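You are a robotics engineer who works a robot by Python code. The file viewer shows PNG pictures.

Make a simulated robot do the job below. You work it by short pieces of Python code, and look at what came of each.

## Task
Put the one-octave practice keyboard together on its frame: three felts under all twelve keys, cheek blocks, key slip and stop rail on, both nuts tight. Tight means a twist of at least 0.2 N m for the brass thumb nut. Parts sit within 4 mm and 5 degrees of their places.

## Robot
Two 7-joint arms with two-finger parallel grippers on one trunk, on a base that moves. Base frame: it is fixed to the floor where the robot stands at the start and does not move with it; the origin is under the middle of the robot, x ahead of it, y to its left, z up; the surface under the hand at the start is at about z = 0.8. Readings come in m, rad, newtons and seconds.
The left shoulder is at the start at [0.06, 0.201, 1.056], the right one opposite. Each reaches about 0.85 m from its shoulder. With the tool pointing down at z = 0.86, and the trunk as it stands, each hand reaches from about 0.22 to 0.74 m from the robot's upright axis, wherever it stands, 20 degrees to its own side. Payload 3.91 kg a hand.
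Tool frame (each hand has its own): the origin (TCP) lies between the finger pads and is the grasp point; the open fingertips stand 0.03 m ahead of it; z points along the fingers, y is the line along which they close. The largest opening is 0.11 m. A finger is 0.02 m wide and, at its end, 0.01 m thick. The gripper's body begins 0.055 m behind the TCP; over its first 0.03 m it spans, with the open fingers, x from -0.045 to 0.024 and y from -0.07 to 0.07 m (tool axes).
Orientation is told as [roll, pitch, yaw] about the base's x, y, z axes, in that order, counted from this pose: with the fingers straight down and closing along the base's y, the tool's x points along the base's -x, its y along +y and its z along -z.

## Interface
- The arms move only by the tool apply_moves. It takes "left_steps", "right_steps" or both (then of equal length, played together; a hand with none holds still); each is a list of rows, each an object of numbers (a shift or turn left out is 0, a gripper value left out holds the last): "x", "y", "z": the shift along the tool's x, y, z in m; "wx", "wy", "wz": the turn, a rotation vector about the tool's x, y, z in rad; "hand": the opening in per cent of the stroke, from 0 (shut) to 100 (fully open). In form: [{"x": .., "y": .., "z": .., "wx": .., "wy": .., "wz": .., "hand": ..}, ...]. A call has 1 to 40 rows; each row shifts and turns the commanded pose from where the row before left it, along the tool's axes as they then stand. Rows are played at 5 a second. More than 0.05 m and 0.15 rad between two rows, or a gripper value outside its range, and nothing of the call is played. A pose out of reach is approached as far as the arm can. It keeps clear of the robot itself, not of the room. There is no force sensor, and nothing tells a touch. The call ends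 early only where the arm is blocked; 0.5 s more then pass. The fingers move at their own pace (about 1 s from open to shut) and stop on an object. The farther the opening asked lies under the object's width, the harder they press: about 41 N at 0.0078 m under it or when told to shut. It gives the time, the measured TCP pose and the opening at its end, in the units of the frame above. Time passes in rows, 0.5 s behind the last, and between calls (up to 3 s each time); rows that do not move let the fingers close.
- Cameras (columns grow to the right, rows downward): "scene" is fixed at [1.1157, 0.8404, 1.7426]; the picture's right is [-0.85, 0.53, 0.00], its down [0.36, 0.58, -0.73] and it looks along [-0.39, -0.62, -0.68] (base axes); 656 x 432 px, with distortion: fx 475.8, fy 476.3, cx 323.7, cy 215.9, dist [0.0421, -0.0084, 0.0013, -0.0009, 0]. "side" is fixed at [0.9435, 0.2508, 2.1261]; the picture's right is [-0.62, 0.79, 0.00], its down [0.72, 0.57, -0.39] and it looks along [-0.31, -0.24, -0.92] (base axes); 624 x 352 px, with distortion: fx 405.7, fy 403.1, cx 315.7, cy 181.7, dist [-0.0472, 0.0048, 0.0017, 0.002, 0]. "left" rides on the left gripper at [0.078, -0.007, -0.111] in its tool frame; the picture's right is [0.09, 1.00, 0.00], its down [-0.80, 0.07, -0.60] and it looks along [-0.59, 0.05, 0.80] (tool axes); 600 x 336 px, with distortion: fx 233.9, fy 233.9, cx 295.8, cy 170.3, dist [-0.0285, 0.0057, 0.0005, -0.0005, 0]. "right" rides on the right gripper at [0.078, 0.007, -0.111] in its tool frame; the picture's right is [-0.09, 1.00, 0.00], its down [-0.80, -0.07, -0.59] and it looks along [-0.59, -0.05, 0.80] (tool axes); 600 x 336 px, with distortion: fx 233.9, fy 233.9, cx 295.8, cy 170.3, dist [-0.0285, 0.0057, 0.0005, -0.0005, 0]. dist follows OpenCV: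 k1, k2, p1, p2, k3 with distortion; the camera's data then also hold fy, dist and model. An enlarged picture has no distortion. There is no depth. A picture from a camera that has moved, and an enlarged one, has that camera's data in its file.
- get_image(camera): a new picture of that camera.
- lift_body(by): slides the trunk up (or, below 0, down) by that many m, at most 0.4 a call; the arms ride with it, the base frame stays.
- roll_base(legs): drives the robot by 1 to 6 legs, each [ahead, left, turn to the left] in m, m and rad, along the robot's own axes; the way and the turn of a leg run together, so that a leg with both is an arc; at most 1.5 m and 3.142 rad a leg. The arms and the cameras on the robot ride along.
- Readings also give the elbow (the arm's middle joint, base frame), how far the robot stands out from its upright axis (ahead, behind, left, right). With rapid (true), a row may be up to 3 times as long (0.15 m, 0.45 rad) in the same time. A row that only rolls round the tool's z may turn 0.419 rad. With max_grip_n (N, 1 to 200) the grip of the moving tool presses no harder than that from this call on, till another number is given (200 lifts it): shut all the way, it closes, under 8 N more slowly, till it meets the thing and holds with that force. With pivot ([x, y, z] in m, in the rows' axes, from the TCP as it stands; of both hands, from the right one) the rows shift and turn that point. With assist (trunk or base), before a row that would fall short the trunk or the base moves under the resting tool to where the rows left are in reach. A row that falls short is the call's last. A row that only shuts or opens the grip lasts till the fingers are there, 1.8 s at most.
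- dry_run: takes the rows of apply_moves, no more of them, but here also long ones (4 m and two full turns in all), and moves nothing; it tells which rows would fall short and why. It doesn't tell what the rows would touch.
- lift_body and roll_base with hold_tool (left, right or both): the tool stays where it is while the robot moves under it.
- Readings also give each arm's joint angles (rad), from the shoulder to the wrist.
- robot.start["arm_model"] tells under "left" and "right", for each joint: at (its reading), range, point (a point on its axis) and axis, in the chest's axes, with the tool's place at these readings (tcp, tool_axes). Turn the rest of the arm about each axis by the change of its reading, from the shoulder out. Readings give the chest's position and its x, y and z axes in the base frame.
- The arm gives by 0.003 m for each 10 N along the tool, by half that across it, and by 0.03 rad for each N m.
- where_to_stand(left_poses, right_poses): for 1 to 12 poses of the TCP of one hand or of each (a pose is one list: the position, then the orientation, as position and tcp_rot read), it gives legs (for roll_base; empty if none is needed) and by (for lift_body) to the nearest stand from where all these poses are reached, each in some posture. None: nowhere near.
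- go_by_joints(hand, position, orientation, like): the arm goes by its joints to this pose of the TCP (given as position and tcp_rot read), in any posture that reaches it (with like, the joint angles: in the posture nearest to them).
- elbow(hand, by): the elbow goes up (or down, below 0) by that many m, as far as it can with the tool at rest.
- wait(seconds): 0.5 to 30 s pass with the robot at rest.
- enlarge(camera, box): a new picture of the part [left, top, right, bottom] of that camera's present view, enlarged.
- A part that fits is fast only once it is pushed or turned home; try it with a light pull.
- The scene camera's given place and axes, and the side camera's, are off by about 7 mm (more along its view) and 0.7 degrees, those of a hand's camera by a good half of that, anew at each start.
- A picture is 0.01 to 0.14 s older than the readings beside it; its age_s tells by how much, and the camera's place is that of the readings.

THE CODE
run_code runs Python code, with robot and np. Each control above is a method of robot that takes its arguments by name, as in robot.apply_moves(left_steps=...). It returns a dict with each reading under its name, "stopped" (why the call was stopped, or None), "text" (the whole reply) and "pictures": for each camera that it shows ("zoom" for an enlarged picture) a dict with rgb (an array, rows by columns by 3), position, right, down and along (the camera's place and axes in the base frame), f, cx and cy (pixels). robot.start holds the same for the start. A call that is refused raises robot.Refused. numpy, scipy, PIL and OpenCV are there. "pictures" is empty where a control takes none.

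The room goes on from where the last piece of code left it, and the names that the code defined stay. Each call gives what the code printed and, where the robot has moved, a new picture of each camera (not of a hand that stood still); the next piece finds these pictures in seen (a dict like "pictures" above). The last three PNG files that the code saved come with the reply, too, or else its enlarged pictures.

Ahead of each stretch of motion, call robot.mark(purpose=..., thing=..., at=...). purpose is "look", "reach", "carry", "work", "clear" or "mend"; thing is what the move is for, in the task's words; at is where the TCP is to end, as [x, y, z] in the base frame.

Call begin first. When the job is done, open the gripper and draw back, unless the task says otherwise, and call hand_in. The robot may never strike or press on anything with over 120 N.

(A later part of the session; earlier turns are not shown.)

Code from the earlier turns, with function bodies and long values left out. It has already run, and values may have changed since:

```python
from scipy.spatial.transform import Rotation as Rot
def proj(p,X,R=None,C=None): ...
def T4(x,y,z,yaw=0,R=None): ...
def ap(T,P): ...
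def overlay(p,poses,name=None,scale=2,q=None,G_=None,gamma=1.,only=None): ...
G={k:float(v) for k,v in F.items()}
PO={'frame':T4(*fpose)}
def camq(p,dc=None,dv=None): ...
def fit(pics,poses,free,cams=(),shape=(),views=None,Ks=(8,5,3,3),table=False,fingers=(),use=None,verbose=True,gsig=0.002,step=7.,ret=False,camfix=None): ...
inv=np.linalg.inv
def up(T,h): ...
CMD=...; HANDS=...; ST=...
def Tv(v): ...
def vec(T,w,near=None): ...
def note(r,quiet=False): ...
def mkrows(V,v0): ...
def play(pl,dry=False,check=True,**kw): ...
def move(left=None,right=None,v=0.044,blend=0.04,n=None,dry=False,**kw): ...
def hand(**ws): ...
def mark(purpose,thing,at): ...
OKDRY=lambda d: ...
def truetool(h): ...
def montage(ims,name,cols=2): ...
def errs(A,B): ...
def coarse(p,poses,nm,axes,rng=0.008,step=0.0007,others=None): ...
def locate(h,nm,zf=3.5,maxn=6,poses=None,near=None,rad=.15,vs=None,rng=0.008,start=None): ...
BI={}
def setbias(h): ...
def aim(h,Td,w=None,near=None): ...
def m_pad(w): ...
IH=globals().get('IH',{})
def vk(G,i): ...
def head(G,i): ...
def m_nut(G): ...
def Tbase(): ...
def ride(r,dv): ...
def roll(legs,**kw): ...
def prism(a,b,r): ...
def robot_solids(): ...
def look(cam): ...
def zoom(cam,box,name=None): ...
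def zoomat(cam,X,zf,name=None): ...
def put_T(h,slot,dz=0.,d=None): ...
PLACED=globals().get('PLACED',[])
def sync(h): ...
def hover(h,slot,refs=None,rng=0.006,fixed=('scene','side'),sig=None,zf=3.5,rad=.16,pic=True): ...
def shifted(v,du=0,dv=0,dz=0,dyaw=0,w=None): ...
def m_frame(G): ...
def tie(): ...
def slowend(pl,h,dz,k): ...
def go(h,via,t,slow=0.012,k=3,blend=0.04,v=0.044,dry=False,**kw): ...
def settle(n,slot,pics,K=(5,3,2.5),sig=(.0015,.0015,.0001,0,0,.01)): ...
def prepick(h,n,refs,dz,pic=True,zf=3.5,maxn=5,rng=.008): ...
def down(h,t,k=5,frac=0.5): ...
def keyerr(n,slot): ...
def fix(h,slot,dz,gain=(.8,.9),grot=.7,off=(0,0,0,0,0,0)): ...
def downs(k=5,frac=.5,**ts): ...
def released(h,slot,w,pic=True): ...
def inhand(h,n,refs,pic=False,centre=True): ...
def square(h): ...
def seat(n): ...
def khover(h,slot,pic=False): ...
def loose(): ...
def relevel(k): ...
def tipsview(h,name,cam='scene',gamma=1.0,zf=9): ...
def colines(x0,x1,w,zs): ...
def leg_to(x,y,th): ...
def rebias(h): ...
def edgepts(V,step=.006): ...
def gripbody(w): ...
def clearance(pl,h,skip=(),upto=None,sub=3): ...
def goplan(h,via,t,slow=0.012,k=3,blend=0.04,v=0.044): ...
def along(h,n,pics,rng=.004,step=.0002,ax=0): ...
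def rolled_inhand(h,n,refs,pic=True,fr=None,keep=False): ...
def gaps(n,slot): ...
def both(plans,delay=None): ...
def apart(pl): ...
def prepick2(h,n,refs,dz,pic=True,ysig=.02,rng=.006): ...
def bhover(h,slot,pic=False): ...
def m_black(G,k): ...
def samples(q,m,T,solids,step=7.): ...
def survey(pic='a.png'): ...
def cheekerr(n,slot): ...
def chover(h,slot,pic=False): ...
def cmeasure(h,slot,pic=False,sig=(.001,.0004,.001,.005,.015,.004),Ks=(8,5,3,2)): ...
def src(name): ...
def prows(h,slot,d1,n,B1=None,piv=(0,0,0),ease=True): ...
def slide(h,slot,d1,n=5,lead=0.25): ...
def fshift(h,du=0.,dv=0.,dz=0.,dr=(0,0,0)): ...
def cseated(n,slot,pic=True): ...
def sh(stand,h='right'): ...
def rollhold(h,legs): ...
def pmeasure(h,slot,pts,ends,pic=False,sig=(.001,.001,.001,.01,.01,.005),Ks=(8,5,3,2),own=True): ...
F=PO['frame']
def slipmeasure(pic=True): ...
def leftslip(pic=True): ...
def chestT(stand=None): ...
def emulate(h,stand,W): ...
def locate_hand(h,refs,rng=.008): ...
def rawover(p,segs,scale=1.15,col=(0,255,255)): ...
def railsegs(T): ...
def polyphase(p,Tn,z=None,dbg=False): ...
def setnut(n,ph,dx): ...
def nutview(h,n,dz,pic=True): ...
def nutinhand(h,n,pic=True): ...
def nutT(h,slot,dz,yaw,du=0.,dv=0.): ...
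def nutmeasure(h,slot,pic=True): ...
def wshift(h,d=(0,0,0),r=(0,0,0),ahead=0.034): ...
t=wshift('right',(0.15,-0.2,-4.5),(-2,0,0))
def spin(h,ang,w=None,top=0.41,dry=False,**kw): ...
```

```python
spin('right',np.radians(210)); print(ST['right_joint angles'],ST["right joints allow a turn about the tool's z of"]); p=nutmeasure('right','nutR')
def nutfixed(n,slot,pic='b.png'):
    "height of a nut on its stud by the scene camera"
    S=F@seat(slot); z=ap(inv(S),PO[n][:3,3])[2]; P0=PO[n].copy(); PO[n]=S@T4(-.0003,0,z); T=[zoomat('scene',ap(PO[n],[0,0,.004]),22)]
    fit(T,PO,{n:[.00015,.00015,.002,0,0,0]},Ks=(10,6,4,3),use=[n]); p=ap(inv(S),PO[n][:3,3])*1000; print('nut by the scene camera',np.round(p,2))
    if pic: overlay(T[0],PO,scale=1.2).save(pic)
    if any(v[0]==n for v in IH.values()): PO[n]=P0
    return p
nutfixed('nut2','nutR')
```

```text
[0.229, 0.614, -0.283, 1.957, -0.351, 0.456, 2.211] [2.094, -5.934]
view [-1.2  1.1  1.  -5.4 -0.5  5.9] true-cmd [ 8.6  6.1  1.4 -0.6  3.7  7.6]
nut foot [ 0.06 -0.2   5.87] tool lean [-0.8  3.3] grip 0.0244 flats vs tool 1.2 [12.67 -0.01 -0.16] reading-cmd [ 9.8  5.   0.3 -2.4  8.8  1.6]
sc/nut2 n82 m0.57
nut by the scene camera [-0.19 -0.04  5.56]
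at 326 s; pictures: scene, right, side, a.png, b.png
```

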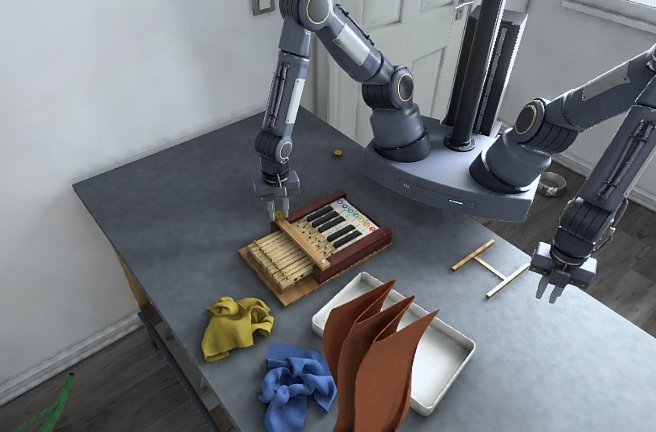

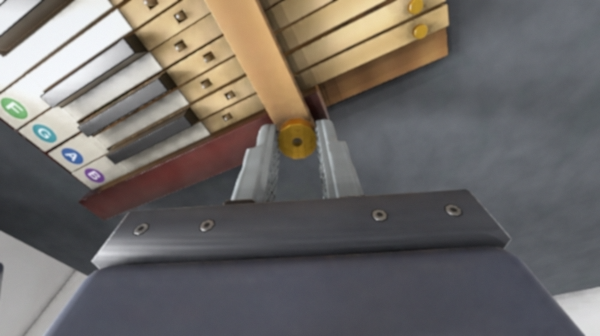

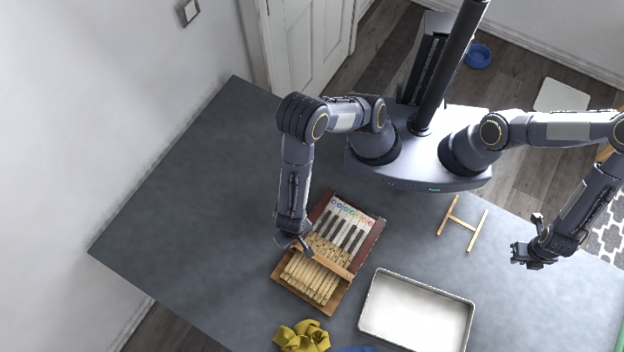

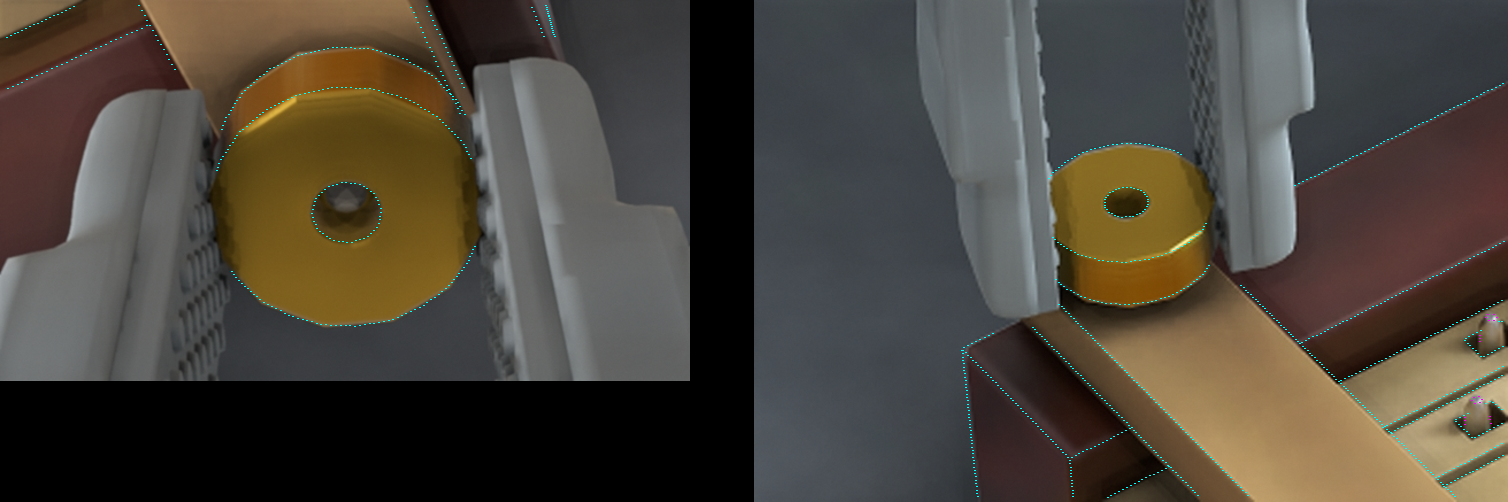

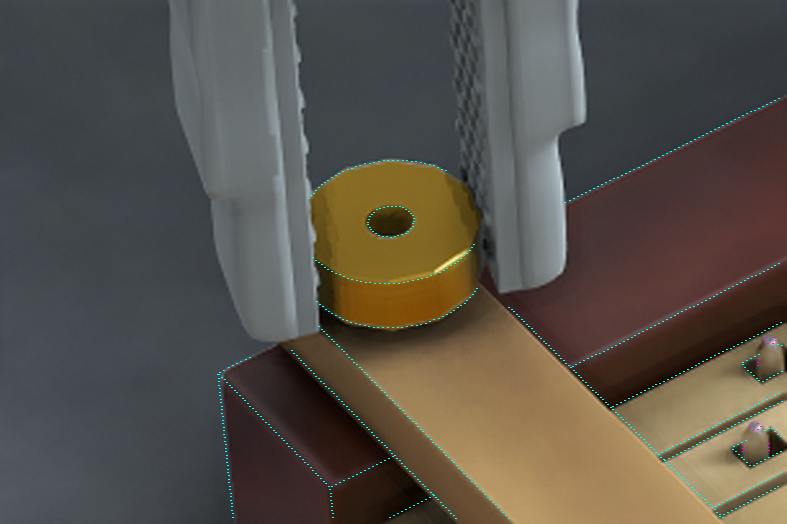

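```python
def openmeasure(h,n,slot,pic=True):
    Tr=locate_hand(h,['frame']+PLACED,rng=.005); p=nutfixed(n,slot,None); Tt=truetool(h)
    A=[zoomat(h,ap(PO[n],[0,0,.008]),6),zoomat('scene',ap(PO[n],[0,0,.003]),18)]
    ph=polyphase(A[0],PO[n]); yaw=vec(HANDS[h][0],0,CMD[h][5])[5]; q=ap(inv(Tt),PO[n][:3,3]+np.r_[ph[1][1:]*1e-3,0])*1000
    tcp=ap(inv(F@seat(slot)),ap(Tt,[0,0,.03]))*1000
    print('nut in tool',np.round(q,2),'tips at',np.round(tcp,2),'lean',np.round((F[:3,:3].T@(-Tt[:3,2]))[:2]*1000,1),'flats',ph[0],'vs tool %.1f'%((ph[0]-np.degrees(yaw)+15)%30-15),np.round(ph[1],2),'grip',HANDS[h][1],'reading-cmd',np.round((vec(HANDS[h][0],0,CMD[h][5])-CMD[h])[:6]*1000,1))
    if pic: montage([overlay(a,PO,scale=1.15) for a in A],'a.png')
    return q,tcp,ph
hand(right=0.035); NH=IH.pop('right'); PO['nut2']=F@seat('nutR')@T4(-.0002,0,.00556)
spin('right',-np.radians(300)); print(ST['right_joint angles'])
q,tcp,ph=openmeasure('right','nut2','nutR')
```

```text
[1.019, 0.744, 0.745, 1.957, -1.215, 0.864, -2.375]
view [-2.3  0.4  1.1 -0.7 -0.4  2.3] true-cmd [ 8.6  5.7  0.5 -0.6  2.4  6.1]
sc/nut2 n63 m0.70
nut by the scene camera [-0.24 -0.03  5.39]
nut in tool [-1.36 -0.34 33.79] tips at [ 0.3  -0.31  9.18] lean [-2.3  6. ] flats 16.5 vs tool 1.1 [12.29 -0.83 -0.29] grip 0.0345 reading-cmd [10.9  5.3 -0.6 -1.4  2.2  3.7]
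at 330 s; pictures: scene, right, side, a.png
```

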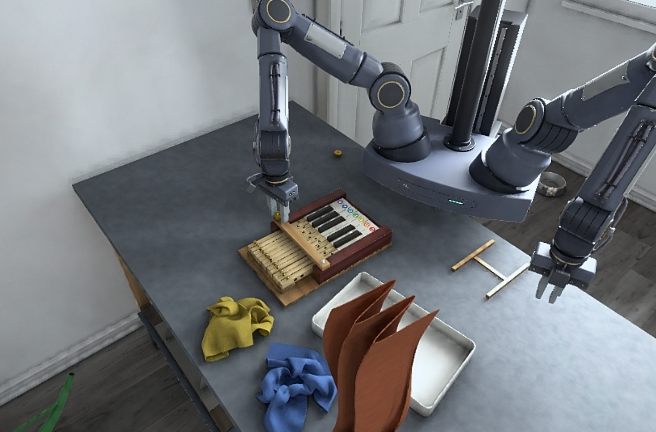

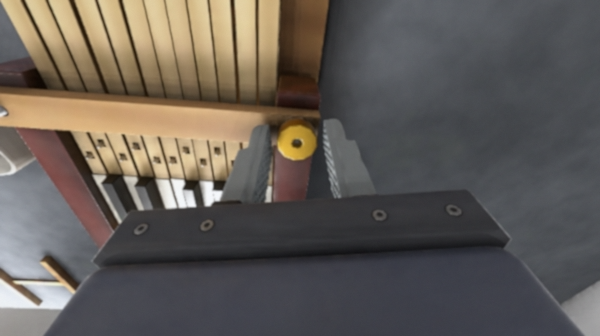

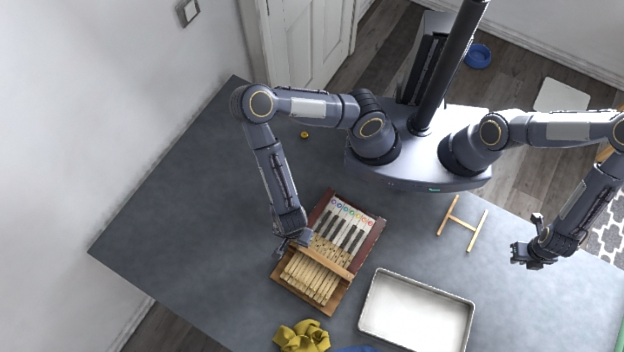

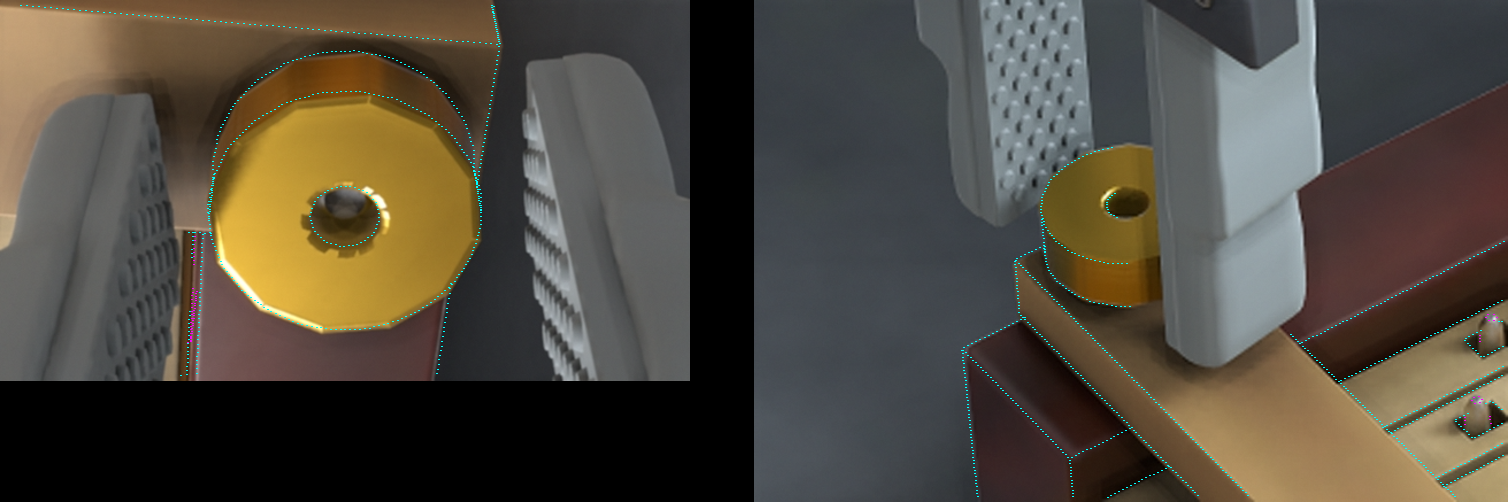

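```python
def regrip(h,n,slot,d,N=20):
    if np.abs(d).max()>0: play({h:np.array([wshift(h,d)])},check=False)
    hand(**{h:0.},max_grip_n=N); print('grip',HANDS[h][1])
def report(h,n,slot,pic=True):
    Tr=locate_hand(h,['frame']+PLACED,rng=.005); p=nutfixed(n,slot,None); Tt=truetool(h)
    A=[zoomat(h,ap(PO[n],[0,0,.008]),6),zoomat('scene',ap(PO[n],[0,0,.003]),18)]
    ph=polyphase(A[0],PO[n]); yaw=vec(HANDS[h][0],0,CMD[h][5])[5]
    print('tips at',np.round(ap(inv(F@seat(slot)),ap(Tt,[0,0,.03]))*1000,2),'flats %.1f vs tool %.1f'%(ph[0],(ph[0]-np.degrees(yaw)+15)%30-15),np.round(ph[1],2),'grip',HANDS[h][1],'reading-cmd',np.round((vec(HANDS[h][0],0,CMD[h][5])-CMD[h])[:6]*1000,1),ST[h+'_joint angles'])
    if pic: montage([overlay(a,PO,scale=1.15) for a in A],'a.png')
    return p
mark('work','brass thumb nut',CMD['right'])
regrip('right','nut2','nutR',(-0.5,0.2,-1.3)); spin('right',np.radians(330)); PO['nut2']=up(PO['nut2'],-.0009); p=report('right','nut2','nutR')
```

```text
grip 0.0245
view [-3.1  0.7  1.3 -0.1 -1.1  6.3] true-cmd [ 8.7  5.2 -0.6 -5.8  9.   8.3]
sc/nut2 n84 m0.69
nut by the scene camera [-0.14 -0.08  4.67]
tips at [-0.11 -0.37  6.87] flats 16.0 vs tool 0.7 [12.64 -0.17 -0.29] grip 0.0245 reading-cmd [11.9  4.5 -1.9 -6.7  8.3  2.1] [0.143, 0.637, -0.396, 1.96, -0.195, 0.433, 2.601]
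at 335 s; pictures: scene, right, side, a.png
```

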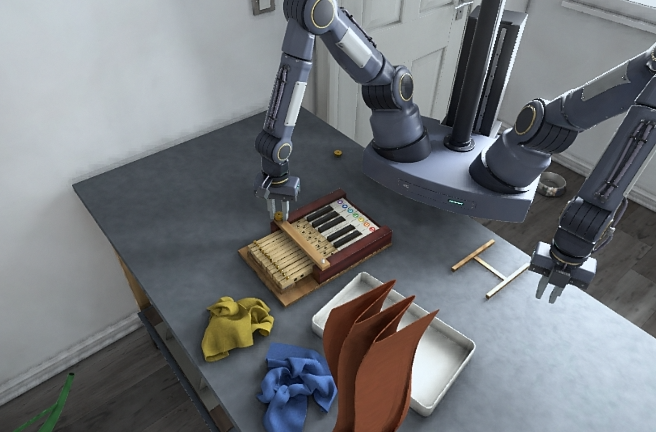

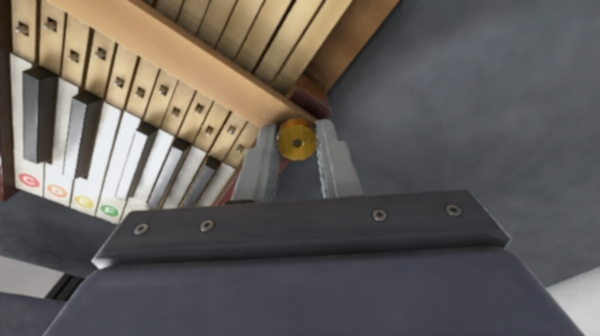

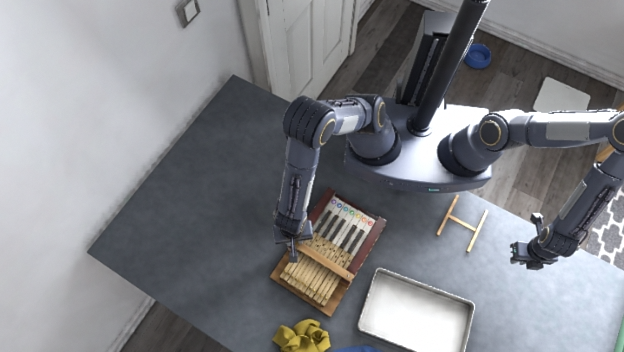

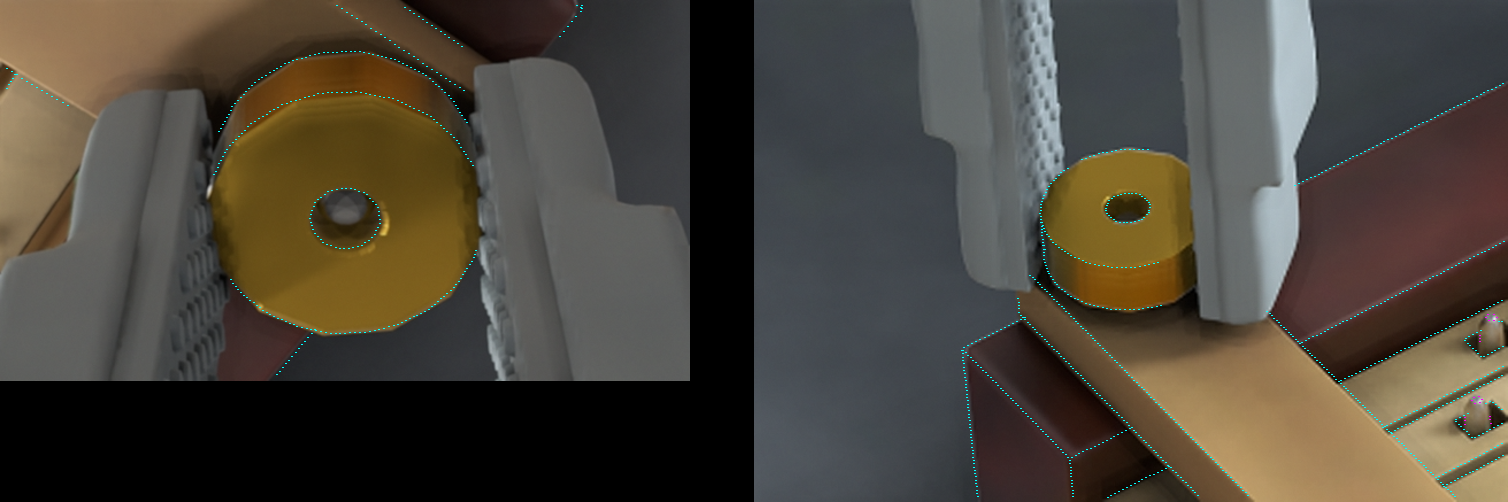

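```python
hand(right=0.035); spin('right',-np.radians(330)); regrip('right','nut2','nutR',(0,0,-0.6),N=15)
spin('right',np.radians(330)); PO['nut2']=up(PO['nut2'],-.0009); p=report('right','nut2','nutR')
```

```text
grip 0.0246
view [-1.7  0.7  1.3 -0.4 -4.8  3.2] true-cmd [ 8.7  5.4  0.  -2.1  4.9  5.1]
sc/nut2 n87 m0.74
nut by the scene camera [-0.16 -0.07  3.71]
tips at [-0.15 -0.35  6.86] flats 15.5 vs tool 0.2 [12.69 -0.37 -0.41] grip 0.0246 reading-cmd [10.4  4.7 -1.3 -5.7  1.9  1.9] [0.152, 0.639, -0.382, 1.957, -0.222, 0.438, 2.628]
at 344 s; pictures: scene, side, a.png
```

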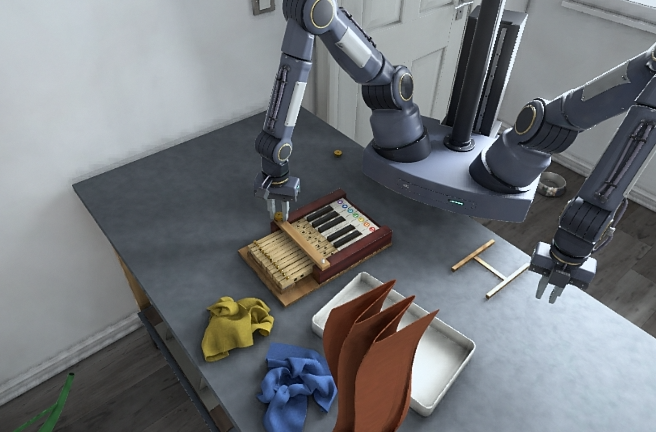

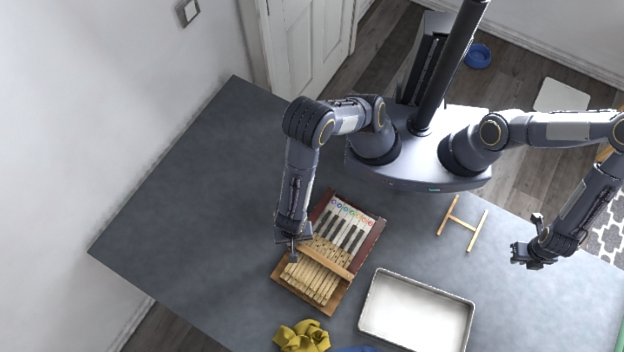

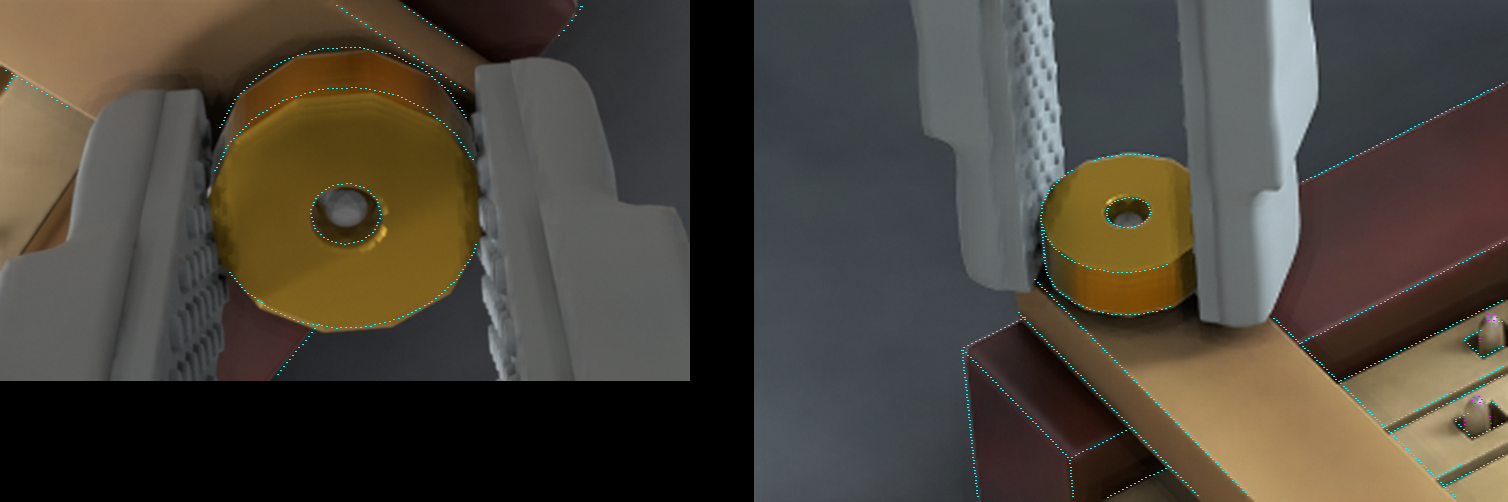

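```python
hand(right=0.035); spin('right',-np.radians(360)); print(ST['right_joint angles']); regrip('right','nut2','nutR',(0,0,-0.8),N=15)
spin('right',np.radians(210)); PO['nut2']=up(PO['nut2'],-.0006); p=report('right','nut2','nutR')
```

```text
[1.066, 0.784, 0.815, 1.955, -1.262, 0.913, -2.878]
grip 0.0249
view [-1.9  1.9  0.9 -1.1 -2.6  2.6] true-cmd [ 8.4  5.9 -0.6 -2.2  3.4  5.6]
sc/nut2 n53 m0.75
nut by the scene camera [-0.19 -0.06  2.98]
tips at [-0.54 -0.1   5.46] flats 16.0 vs tool 0.7 [12.74  0.64  0.15] grip 0.0249 reading-cmd [10.3  4.  -1.5 -0.5  5.7  3. ] [0.635, 0.625, 0.236, 1.953, -0.885, 0.607, 0.557]
at 353 s; pictures: scene, right, side, a.png
```

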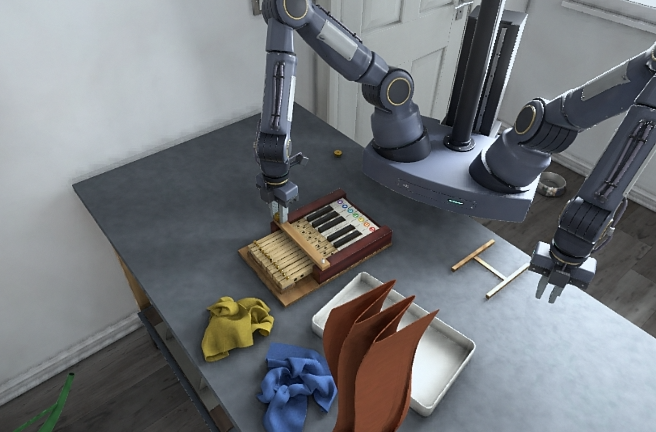

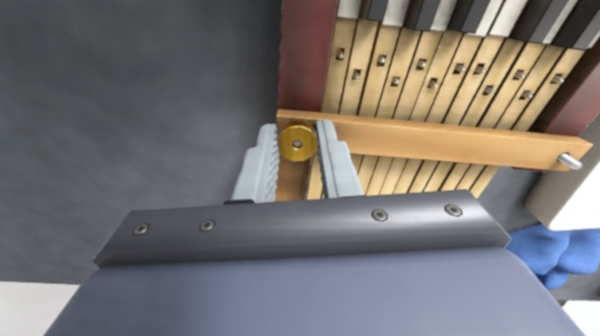

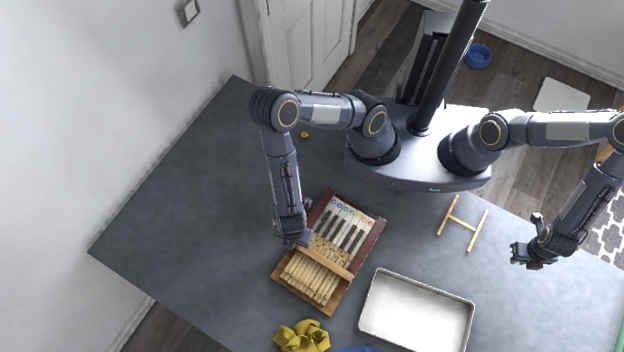

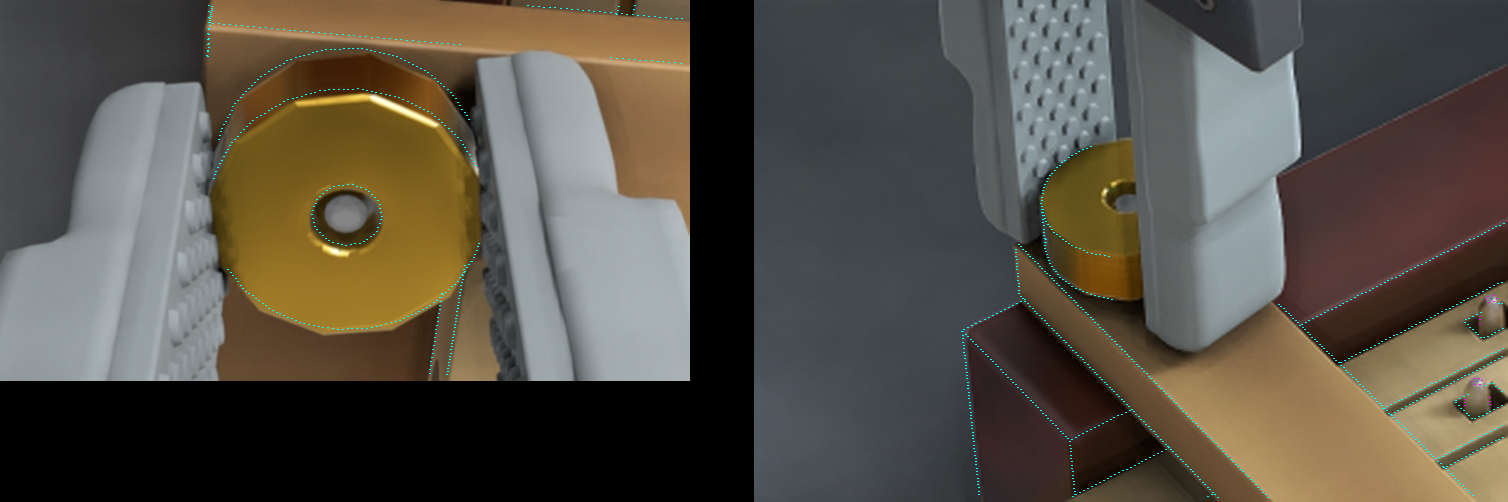

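```python
def lag(h): return (vec(HANDS[h][0],0,CMD[h][5])-CMD[h])[5]*1000
for k in range(2):
    w0=HANDS['right'][1]; spin('right',np.radians(75)); PO['nut2']=up(PO['nut2'],-.0002); p=report('right','nut2','nutR')
    if lag('right')>12 or abs(HANDS['right'][1]-w0)>0.00025: break
```

```text
view [-1.8  0.6  0.6  0.9  4.1  4.6] true-cmd [ 9.1  6.  -1.4 -5.   8.6  1.6]
sc/nut2 n51 m0.61
nut by the scene camera [-0.07 -0.14  2.81]
tips at [-0.05  0.2   4.59] flats 0.5 vs tool 0.5 [12.63  0.22 -0.21] grip 0.0249 reading-cmd [10.9  5.4 -2.  -1.9  5.8 -3. ] [0.401, 0.609, -0.061, 1.953, -0.611, 0.506, 1.653]
view [-3.2 -0.2  0.8  2.1 -1.5  5.1] true-cmd [ 9.2  5.9 -1.  -1.8  7.3  4.2]
sc/nut2 n82 m0.70
nut by the scene camera [-0.16 -0.07  2.7 ]
tips at [0.47 0.14 5.07] flats 16.0 vs tool 0.9 [12.65 -0.18 -0.29] grip 0.0249 reading-cmd [12.4  6.1 -1.7 -1.4  4.7 -0.9] [0.166, 0.635, -0.361, 1.958, -0.257, 0.435, 2.662]
at 356 s; pictures: scene, right, side, a.png
```

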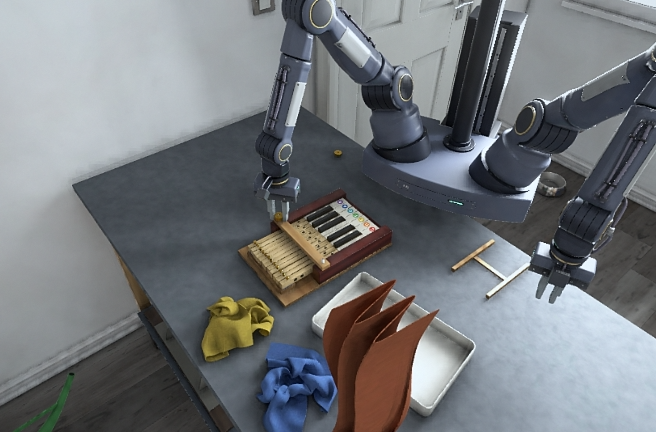

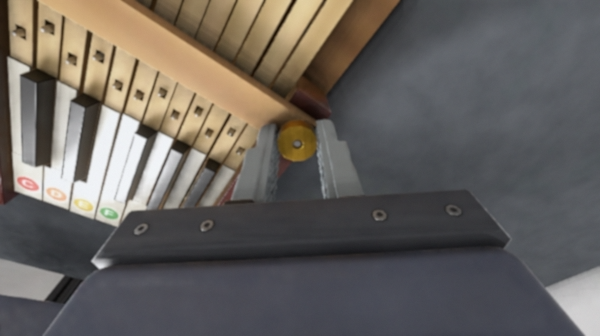

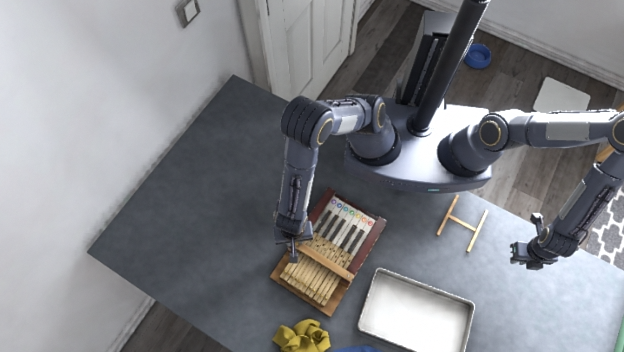

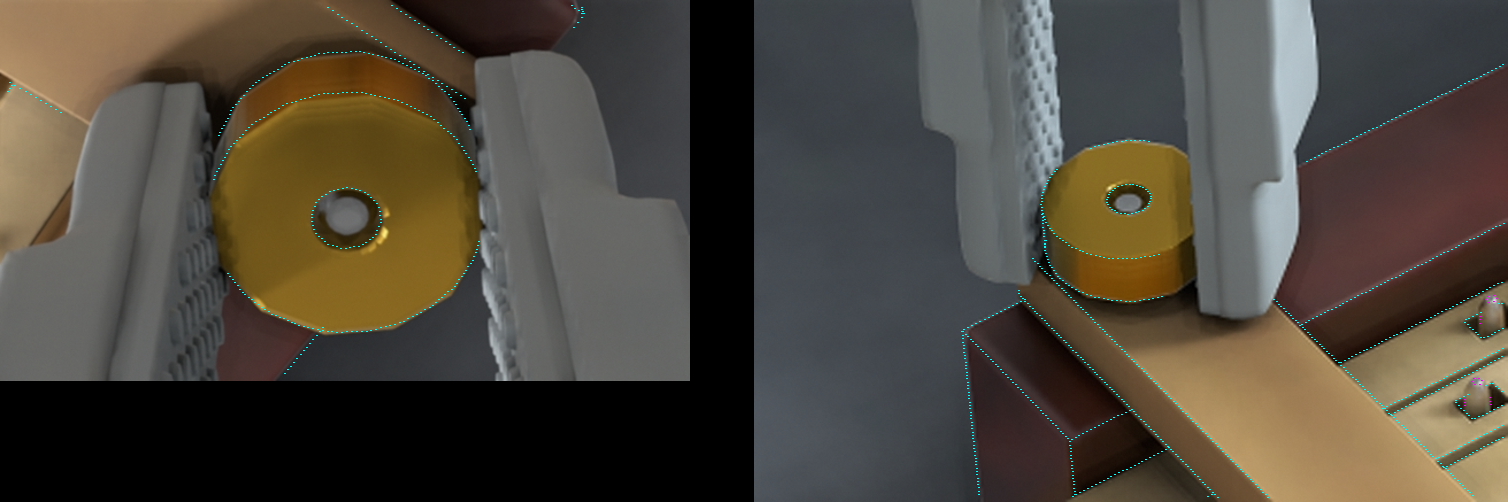

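```python
hand(right=0.035); spin('right',-np.radians(300)); regrip('right','nut2','nutR',(0,0,0.7),N=15)
def flatsvs(h,n):
    A=zoomat(h,ap(PO[n],[0,0,.008]),6); b=look(h); Tt=b['hands'][h][0]; Pn=Tt@inv(truetool(h))@PO[n]
    ph=polyphase(A,PO[n]); yaw=vec(HANDS[h][0],0,CMD[h][5])[5]; return (ph[0]-np.degrees(yaw)+15)%30-15
TURN=0
for k in range(5):
    w0=HANDS['right'][1]; spin('right',np.radians(45),top=0.3); TURN+=45; PO['nut2']=up(PO['nut2'],-.0001); print('--',TURN); p=report('right','nut2','nutR')
    if lag('right')>20 or abs(HANDS['right'][1]-w0)>0.00025 or abs(flatsvs('right','nut2'))>3: break
```

```text
grip 0.0247
-- 45
view [-3.4  1.7  1.8  0.3 -1.   3.9] true-cmd [ 8.5  5.6 -0.5 -0.6  1.3  1.5]
sc/nut2 n52 m0.58
nut by the scene camera [-0.08 -0.13  2.47]
tips at [-0.35 -0.32  6.2 ] flats 0.5 vs tool 0.5 [12.65 -0.39  0.45] grip 0.0247 reading-cmd [11.9  3.8 -2.3  0.4  1.1 -2.4] [0.894, 0.684, 0.571, 1.96, -1.117, 0.757, -1.112]
-- 90
view [-2.4  2.1  1.   2.6 -3.4  3.8] true-cmd [ 8.7  5.6 -1.1  0.9 -3.8  6.1]
sc/nut2 n85 m0.59
nut by the scene camera [-0.26 -0.01  2.48]
tips at [-0.18 -0.2   5.59] flats 15.5 vs tool 0.2 [12.67  0.41 -0.05] grip 0.0247 reading-cmd [11.1  3.5 -2.2  3.6 -0.4  2.4] [0.803, 0.654, 0.45, 1.957, -1.031, 0.698, -0.391]
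-- 135
view [-2.2  1.9  0.6 -0.6 -4.7  1.9] true-cmd [ 8.5  5.4 -0.6  3.4  0.  11.7]
sc/nut2 n72 m0.57
nut by the scene camera [-0.15 -0.08  2.33]
tips at [-0.47 -0.34  6.14] flats 2.5 vs tool 1.8 [12.75  0.51  0.05] grip 0.0247 reading-cmd [10.6  3.5 -1.2  6.4  3.8  9.7] [0.696, 0.628, 0.311, 1.955, -0.927, 0.635, 0.314]
-- 180
view [-1.1  0.3  0.5 -0.5  2.6  3.3] true-cmd [ 9.5  5.8  0.4 -1.8  9.7  5.7]
sc/nut2 n6 m0.40
nut by the scene camera [-0.19 -0.06  2.22]
tips at [ 0.36 -0.13  7.16] flats 13.0 vs tool -2.3 [12.9   0.44  0.  ] grip 0.0254 reading-cmd [10.7  5.5 -0.1 -0.7  7.3  2.4] [0.571, 0.611, 0.155, 1.951, -0.806, 0.583, 1.016]
at 366 s; pictures: scene, right, side, a.png
```

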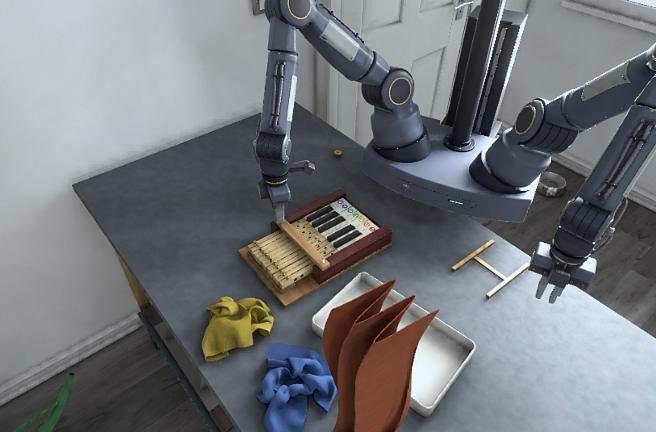

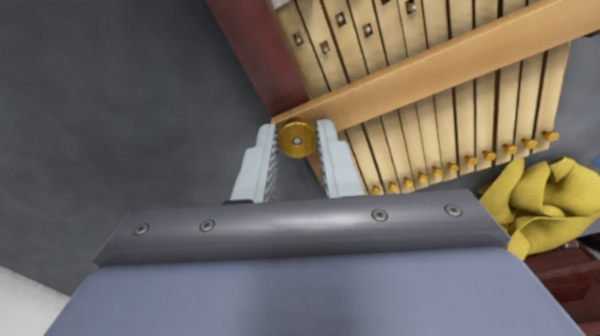

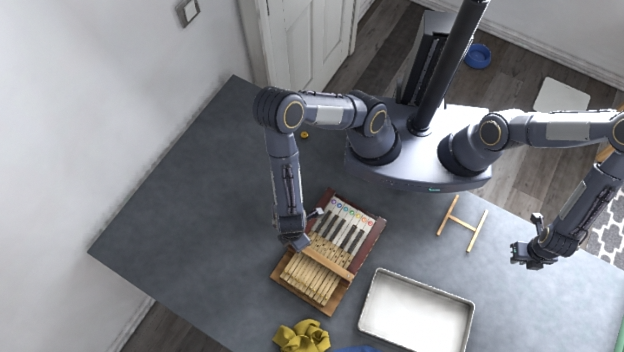

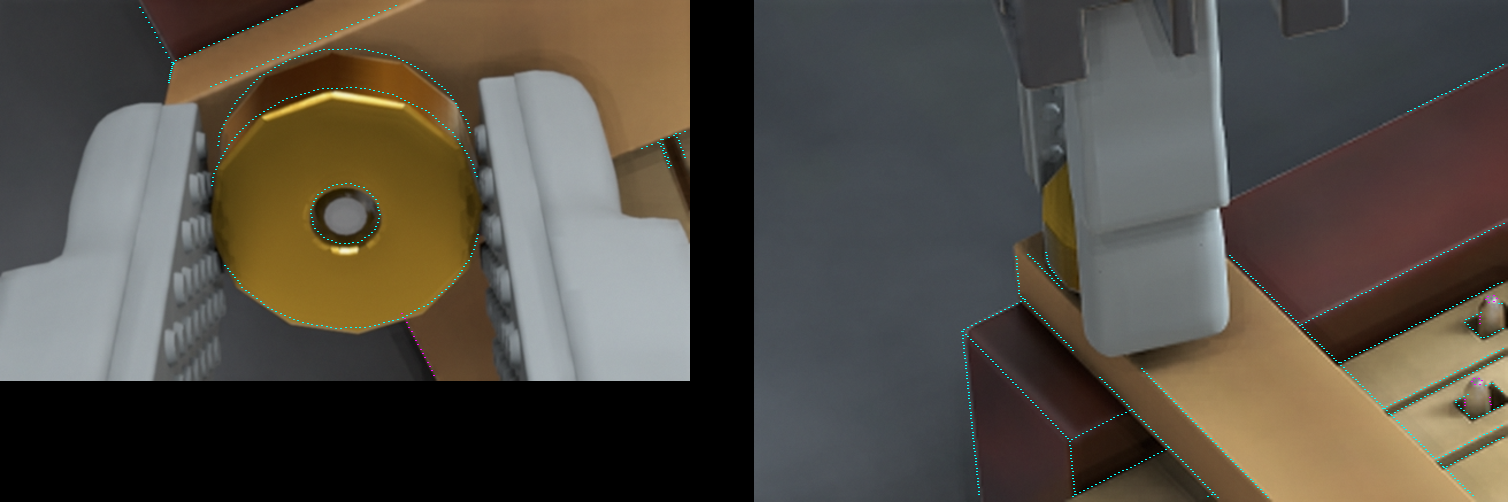

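```python
def polyfit2(h,n,draw='a.png',zf=6):
    "angle of the nut's flats from the top face's outline; centre refined first"
    A=zoomat(h,ap(PO[n],[0,0,.008]),zf); Tn=PO[n].copy(); out=None
    from scipy.ndimage import map_coordinates,gaussian_filter
    im=gaussian_filter(A['rgb'].astype(float),(0.8,0.8,0)); c=Tn[:3,3]+[0,0,G['nh']]; Ang=np.linspace(0,2*np.pi,240,endpoint=False); Rr=np.linspace(0.0105,0.0150,181)
    Gm=[]
    for a in Ang:
        X=c+np.c_[Rr*np.cos(a),Rr*np.sin(a),0*Rr]; uv=proj(camq(A),X); v=np.stack([map_coordinates(im[...,k],[uv[:,1],uv[:,0]],order=1,mode='nearest') for k in range(3)],1)
        g=np.zeros(len(Rr)); g[3:-3]=np.linalg.norm(v[6:]-v[:-6],axis=1); Gm.append(g/(g.max()+10))
    Gm=np.array(Gm); best=[]
    for ph in np.radians(np.arange(0,30,0.5)):
        f=1/np.cos((Ang-ph+np.pi/12)%(np.pi/6)-np.pi/12); bb=(0,)
        for r0 in np.arange(12.3,13.01,0.1):
            dx=np.arange(-1.2,1.21,0.1); DX,DY=np.meshgrid(dx,dx); r=(r0*f[None]+DX.reshape(-1,1)*np.cos(Ang)+DY.reshape(-1,1)*np.sin(Ang))*1e-3
            idx=np.clip(np.rint((r-Rr[0])/(Rr[1]-Rr[0])).astype(int),0,len(Rr)-1); s=Gm[np.arange(len(Ang))[None],idx].mean(1); i=s.argmax()
            if s[i]>bb[0]: bb=(s[i],np.degrees(ph),r0,DX.ravel()[i],DY.ravel()[i])
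        best.append(bb)
    b=max(best); yaw=np.degrees(vec(HANDS[h][0],0,CMD[h][5])[5])
    V=[c+np.r_[b[3]+b[2]/np.cos(np.pi/12)*np.cos(a),b[4]+b[2]/np.cos(np.pi/12)*np.sin(a),0]*1e-3 for a in np.radians(b[1]+15+30*np.arange(13))]
    if draw: rawover(A,[(list(zip(V[:-1],V[1:])),(0,255,255))],scale=1.6).save(draw)
    print('flats at %.1f, vs tool %.1f; score %.2f (worst %.2f)'%(b[1],(b[1]-yaw+15)%30-15,b[0],min(best)[0]),np.round(b[2:],2)); return b[1]
polyfit2('right','nut2')
```

```text
flats at 2.0, vs tool -13.3; score 0.55 (worst 0.38) [12.7  0.6 -0.1]
at 366 s; pictures: a.png
```

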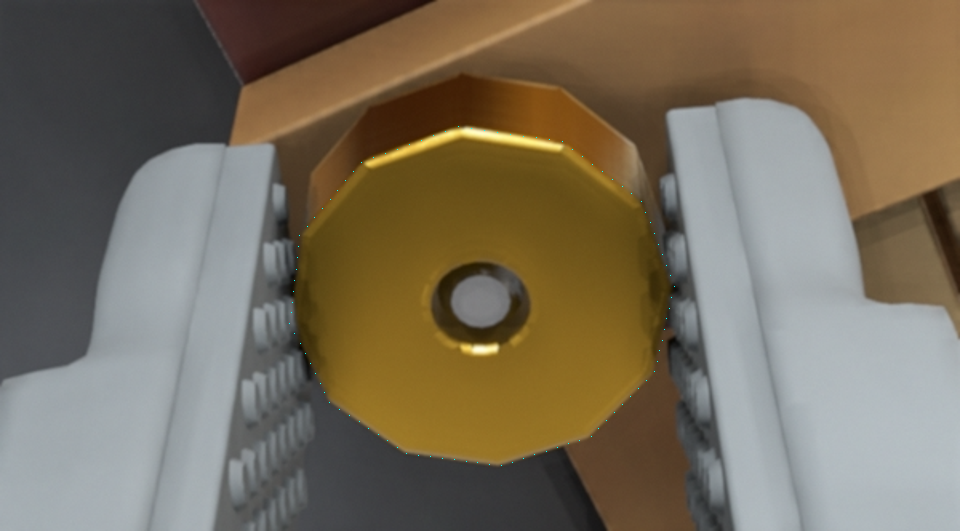

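```python
def twist(h,n,deg,**kw):
    spin(h,np.radians(deg),top=0.12,**kw); l=lag(h); Tr=locate_hand(h,['frame']+PLACED,rng=.004); a=polyfit2(h,n)
    print('lag by reading %.1f, by camera %.1f mrad; grip'%(l,BI[h][5]*1000),HANDS[h][1],ST[h+'_joint angles']); return l,a
twist('right','nut2',16.5,max_grip_n=25)
```

```text
view [-2.4  2.4  0.8  0.8  5.3  5.6] true-cmd [ 9.4  5.7  0.5 -4.6  9.3 14.8]
flats at 29.5, vs tool 0.3; score 0.58 (worst 0.39) [12.7  0.5 -0.3]
lag by reading 13.9, by camera 14.8 mrad; grip 0.0248 [0.513, 0.607, 0.082, 1.951, -0.745, 0.557, 1.25]
at 367 s; pictures: scene, right, side, a.png
```

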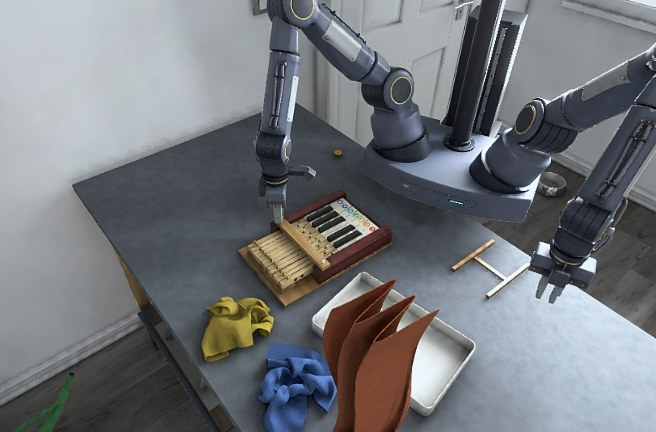

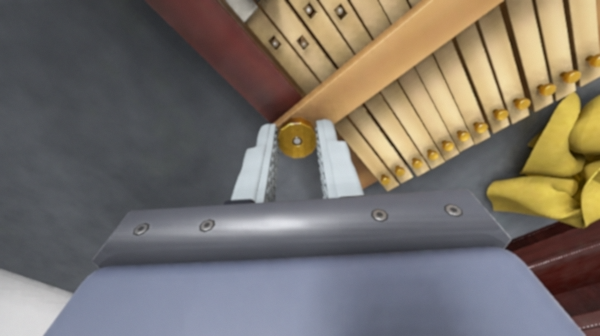

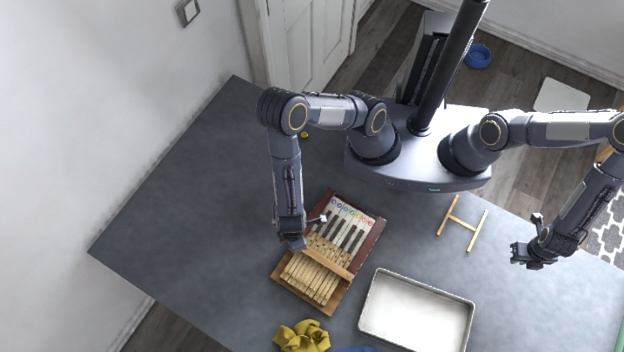

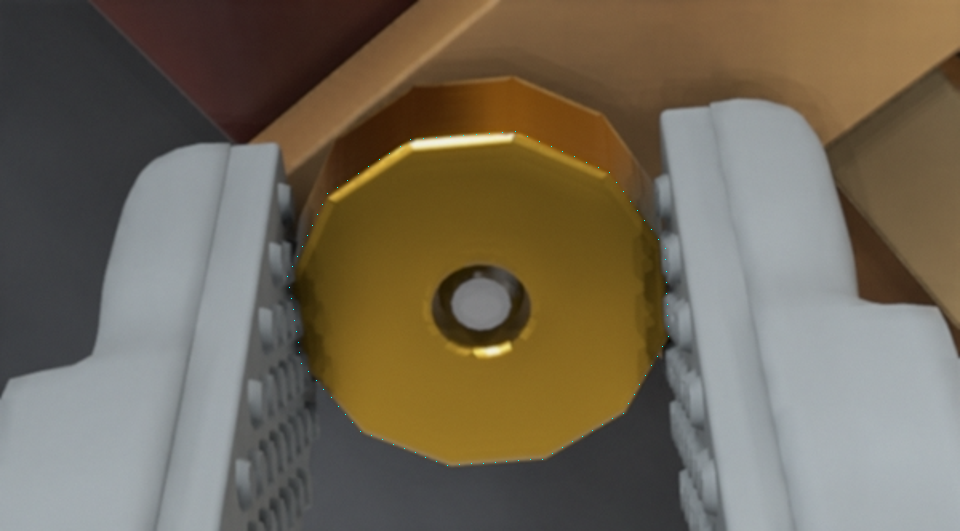

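```python
twist('right','nut2',3.0)
```

```text
view [-0.3  1.3  1.2 -0.4  3.4  4.8] true-cmd [ 9.2  5.7  0.4 -0.3 10.2 14.8]
flats at 29.0, vs tool 2.8; score 0.58 (worst 0.39) [12.6  0.5 -0.3]
lag by reading 14.3, by camera 14.8 mrad; grip 0.0245 [0.506, 0.604, 0.07, 1.955, -0.733, 0.548, 1.292]
at 368 s; pictures: scene, right, side, a.png
```

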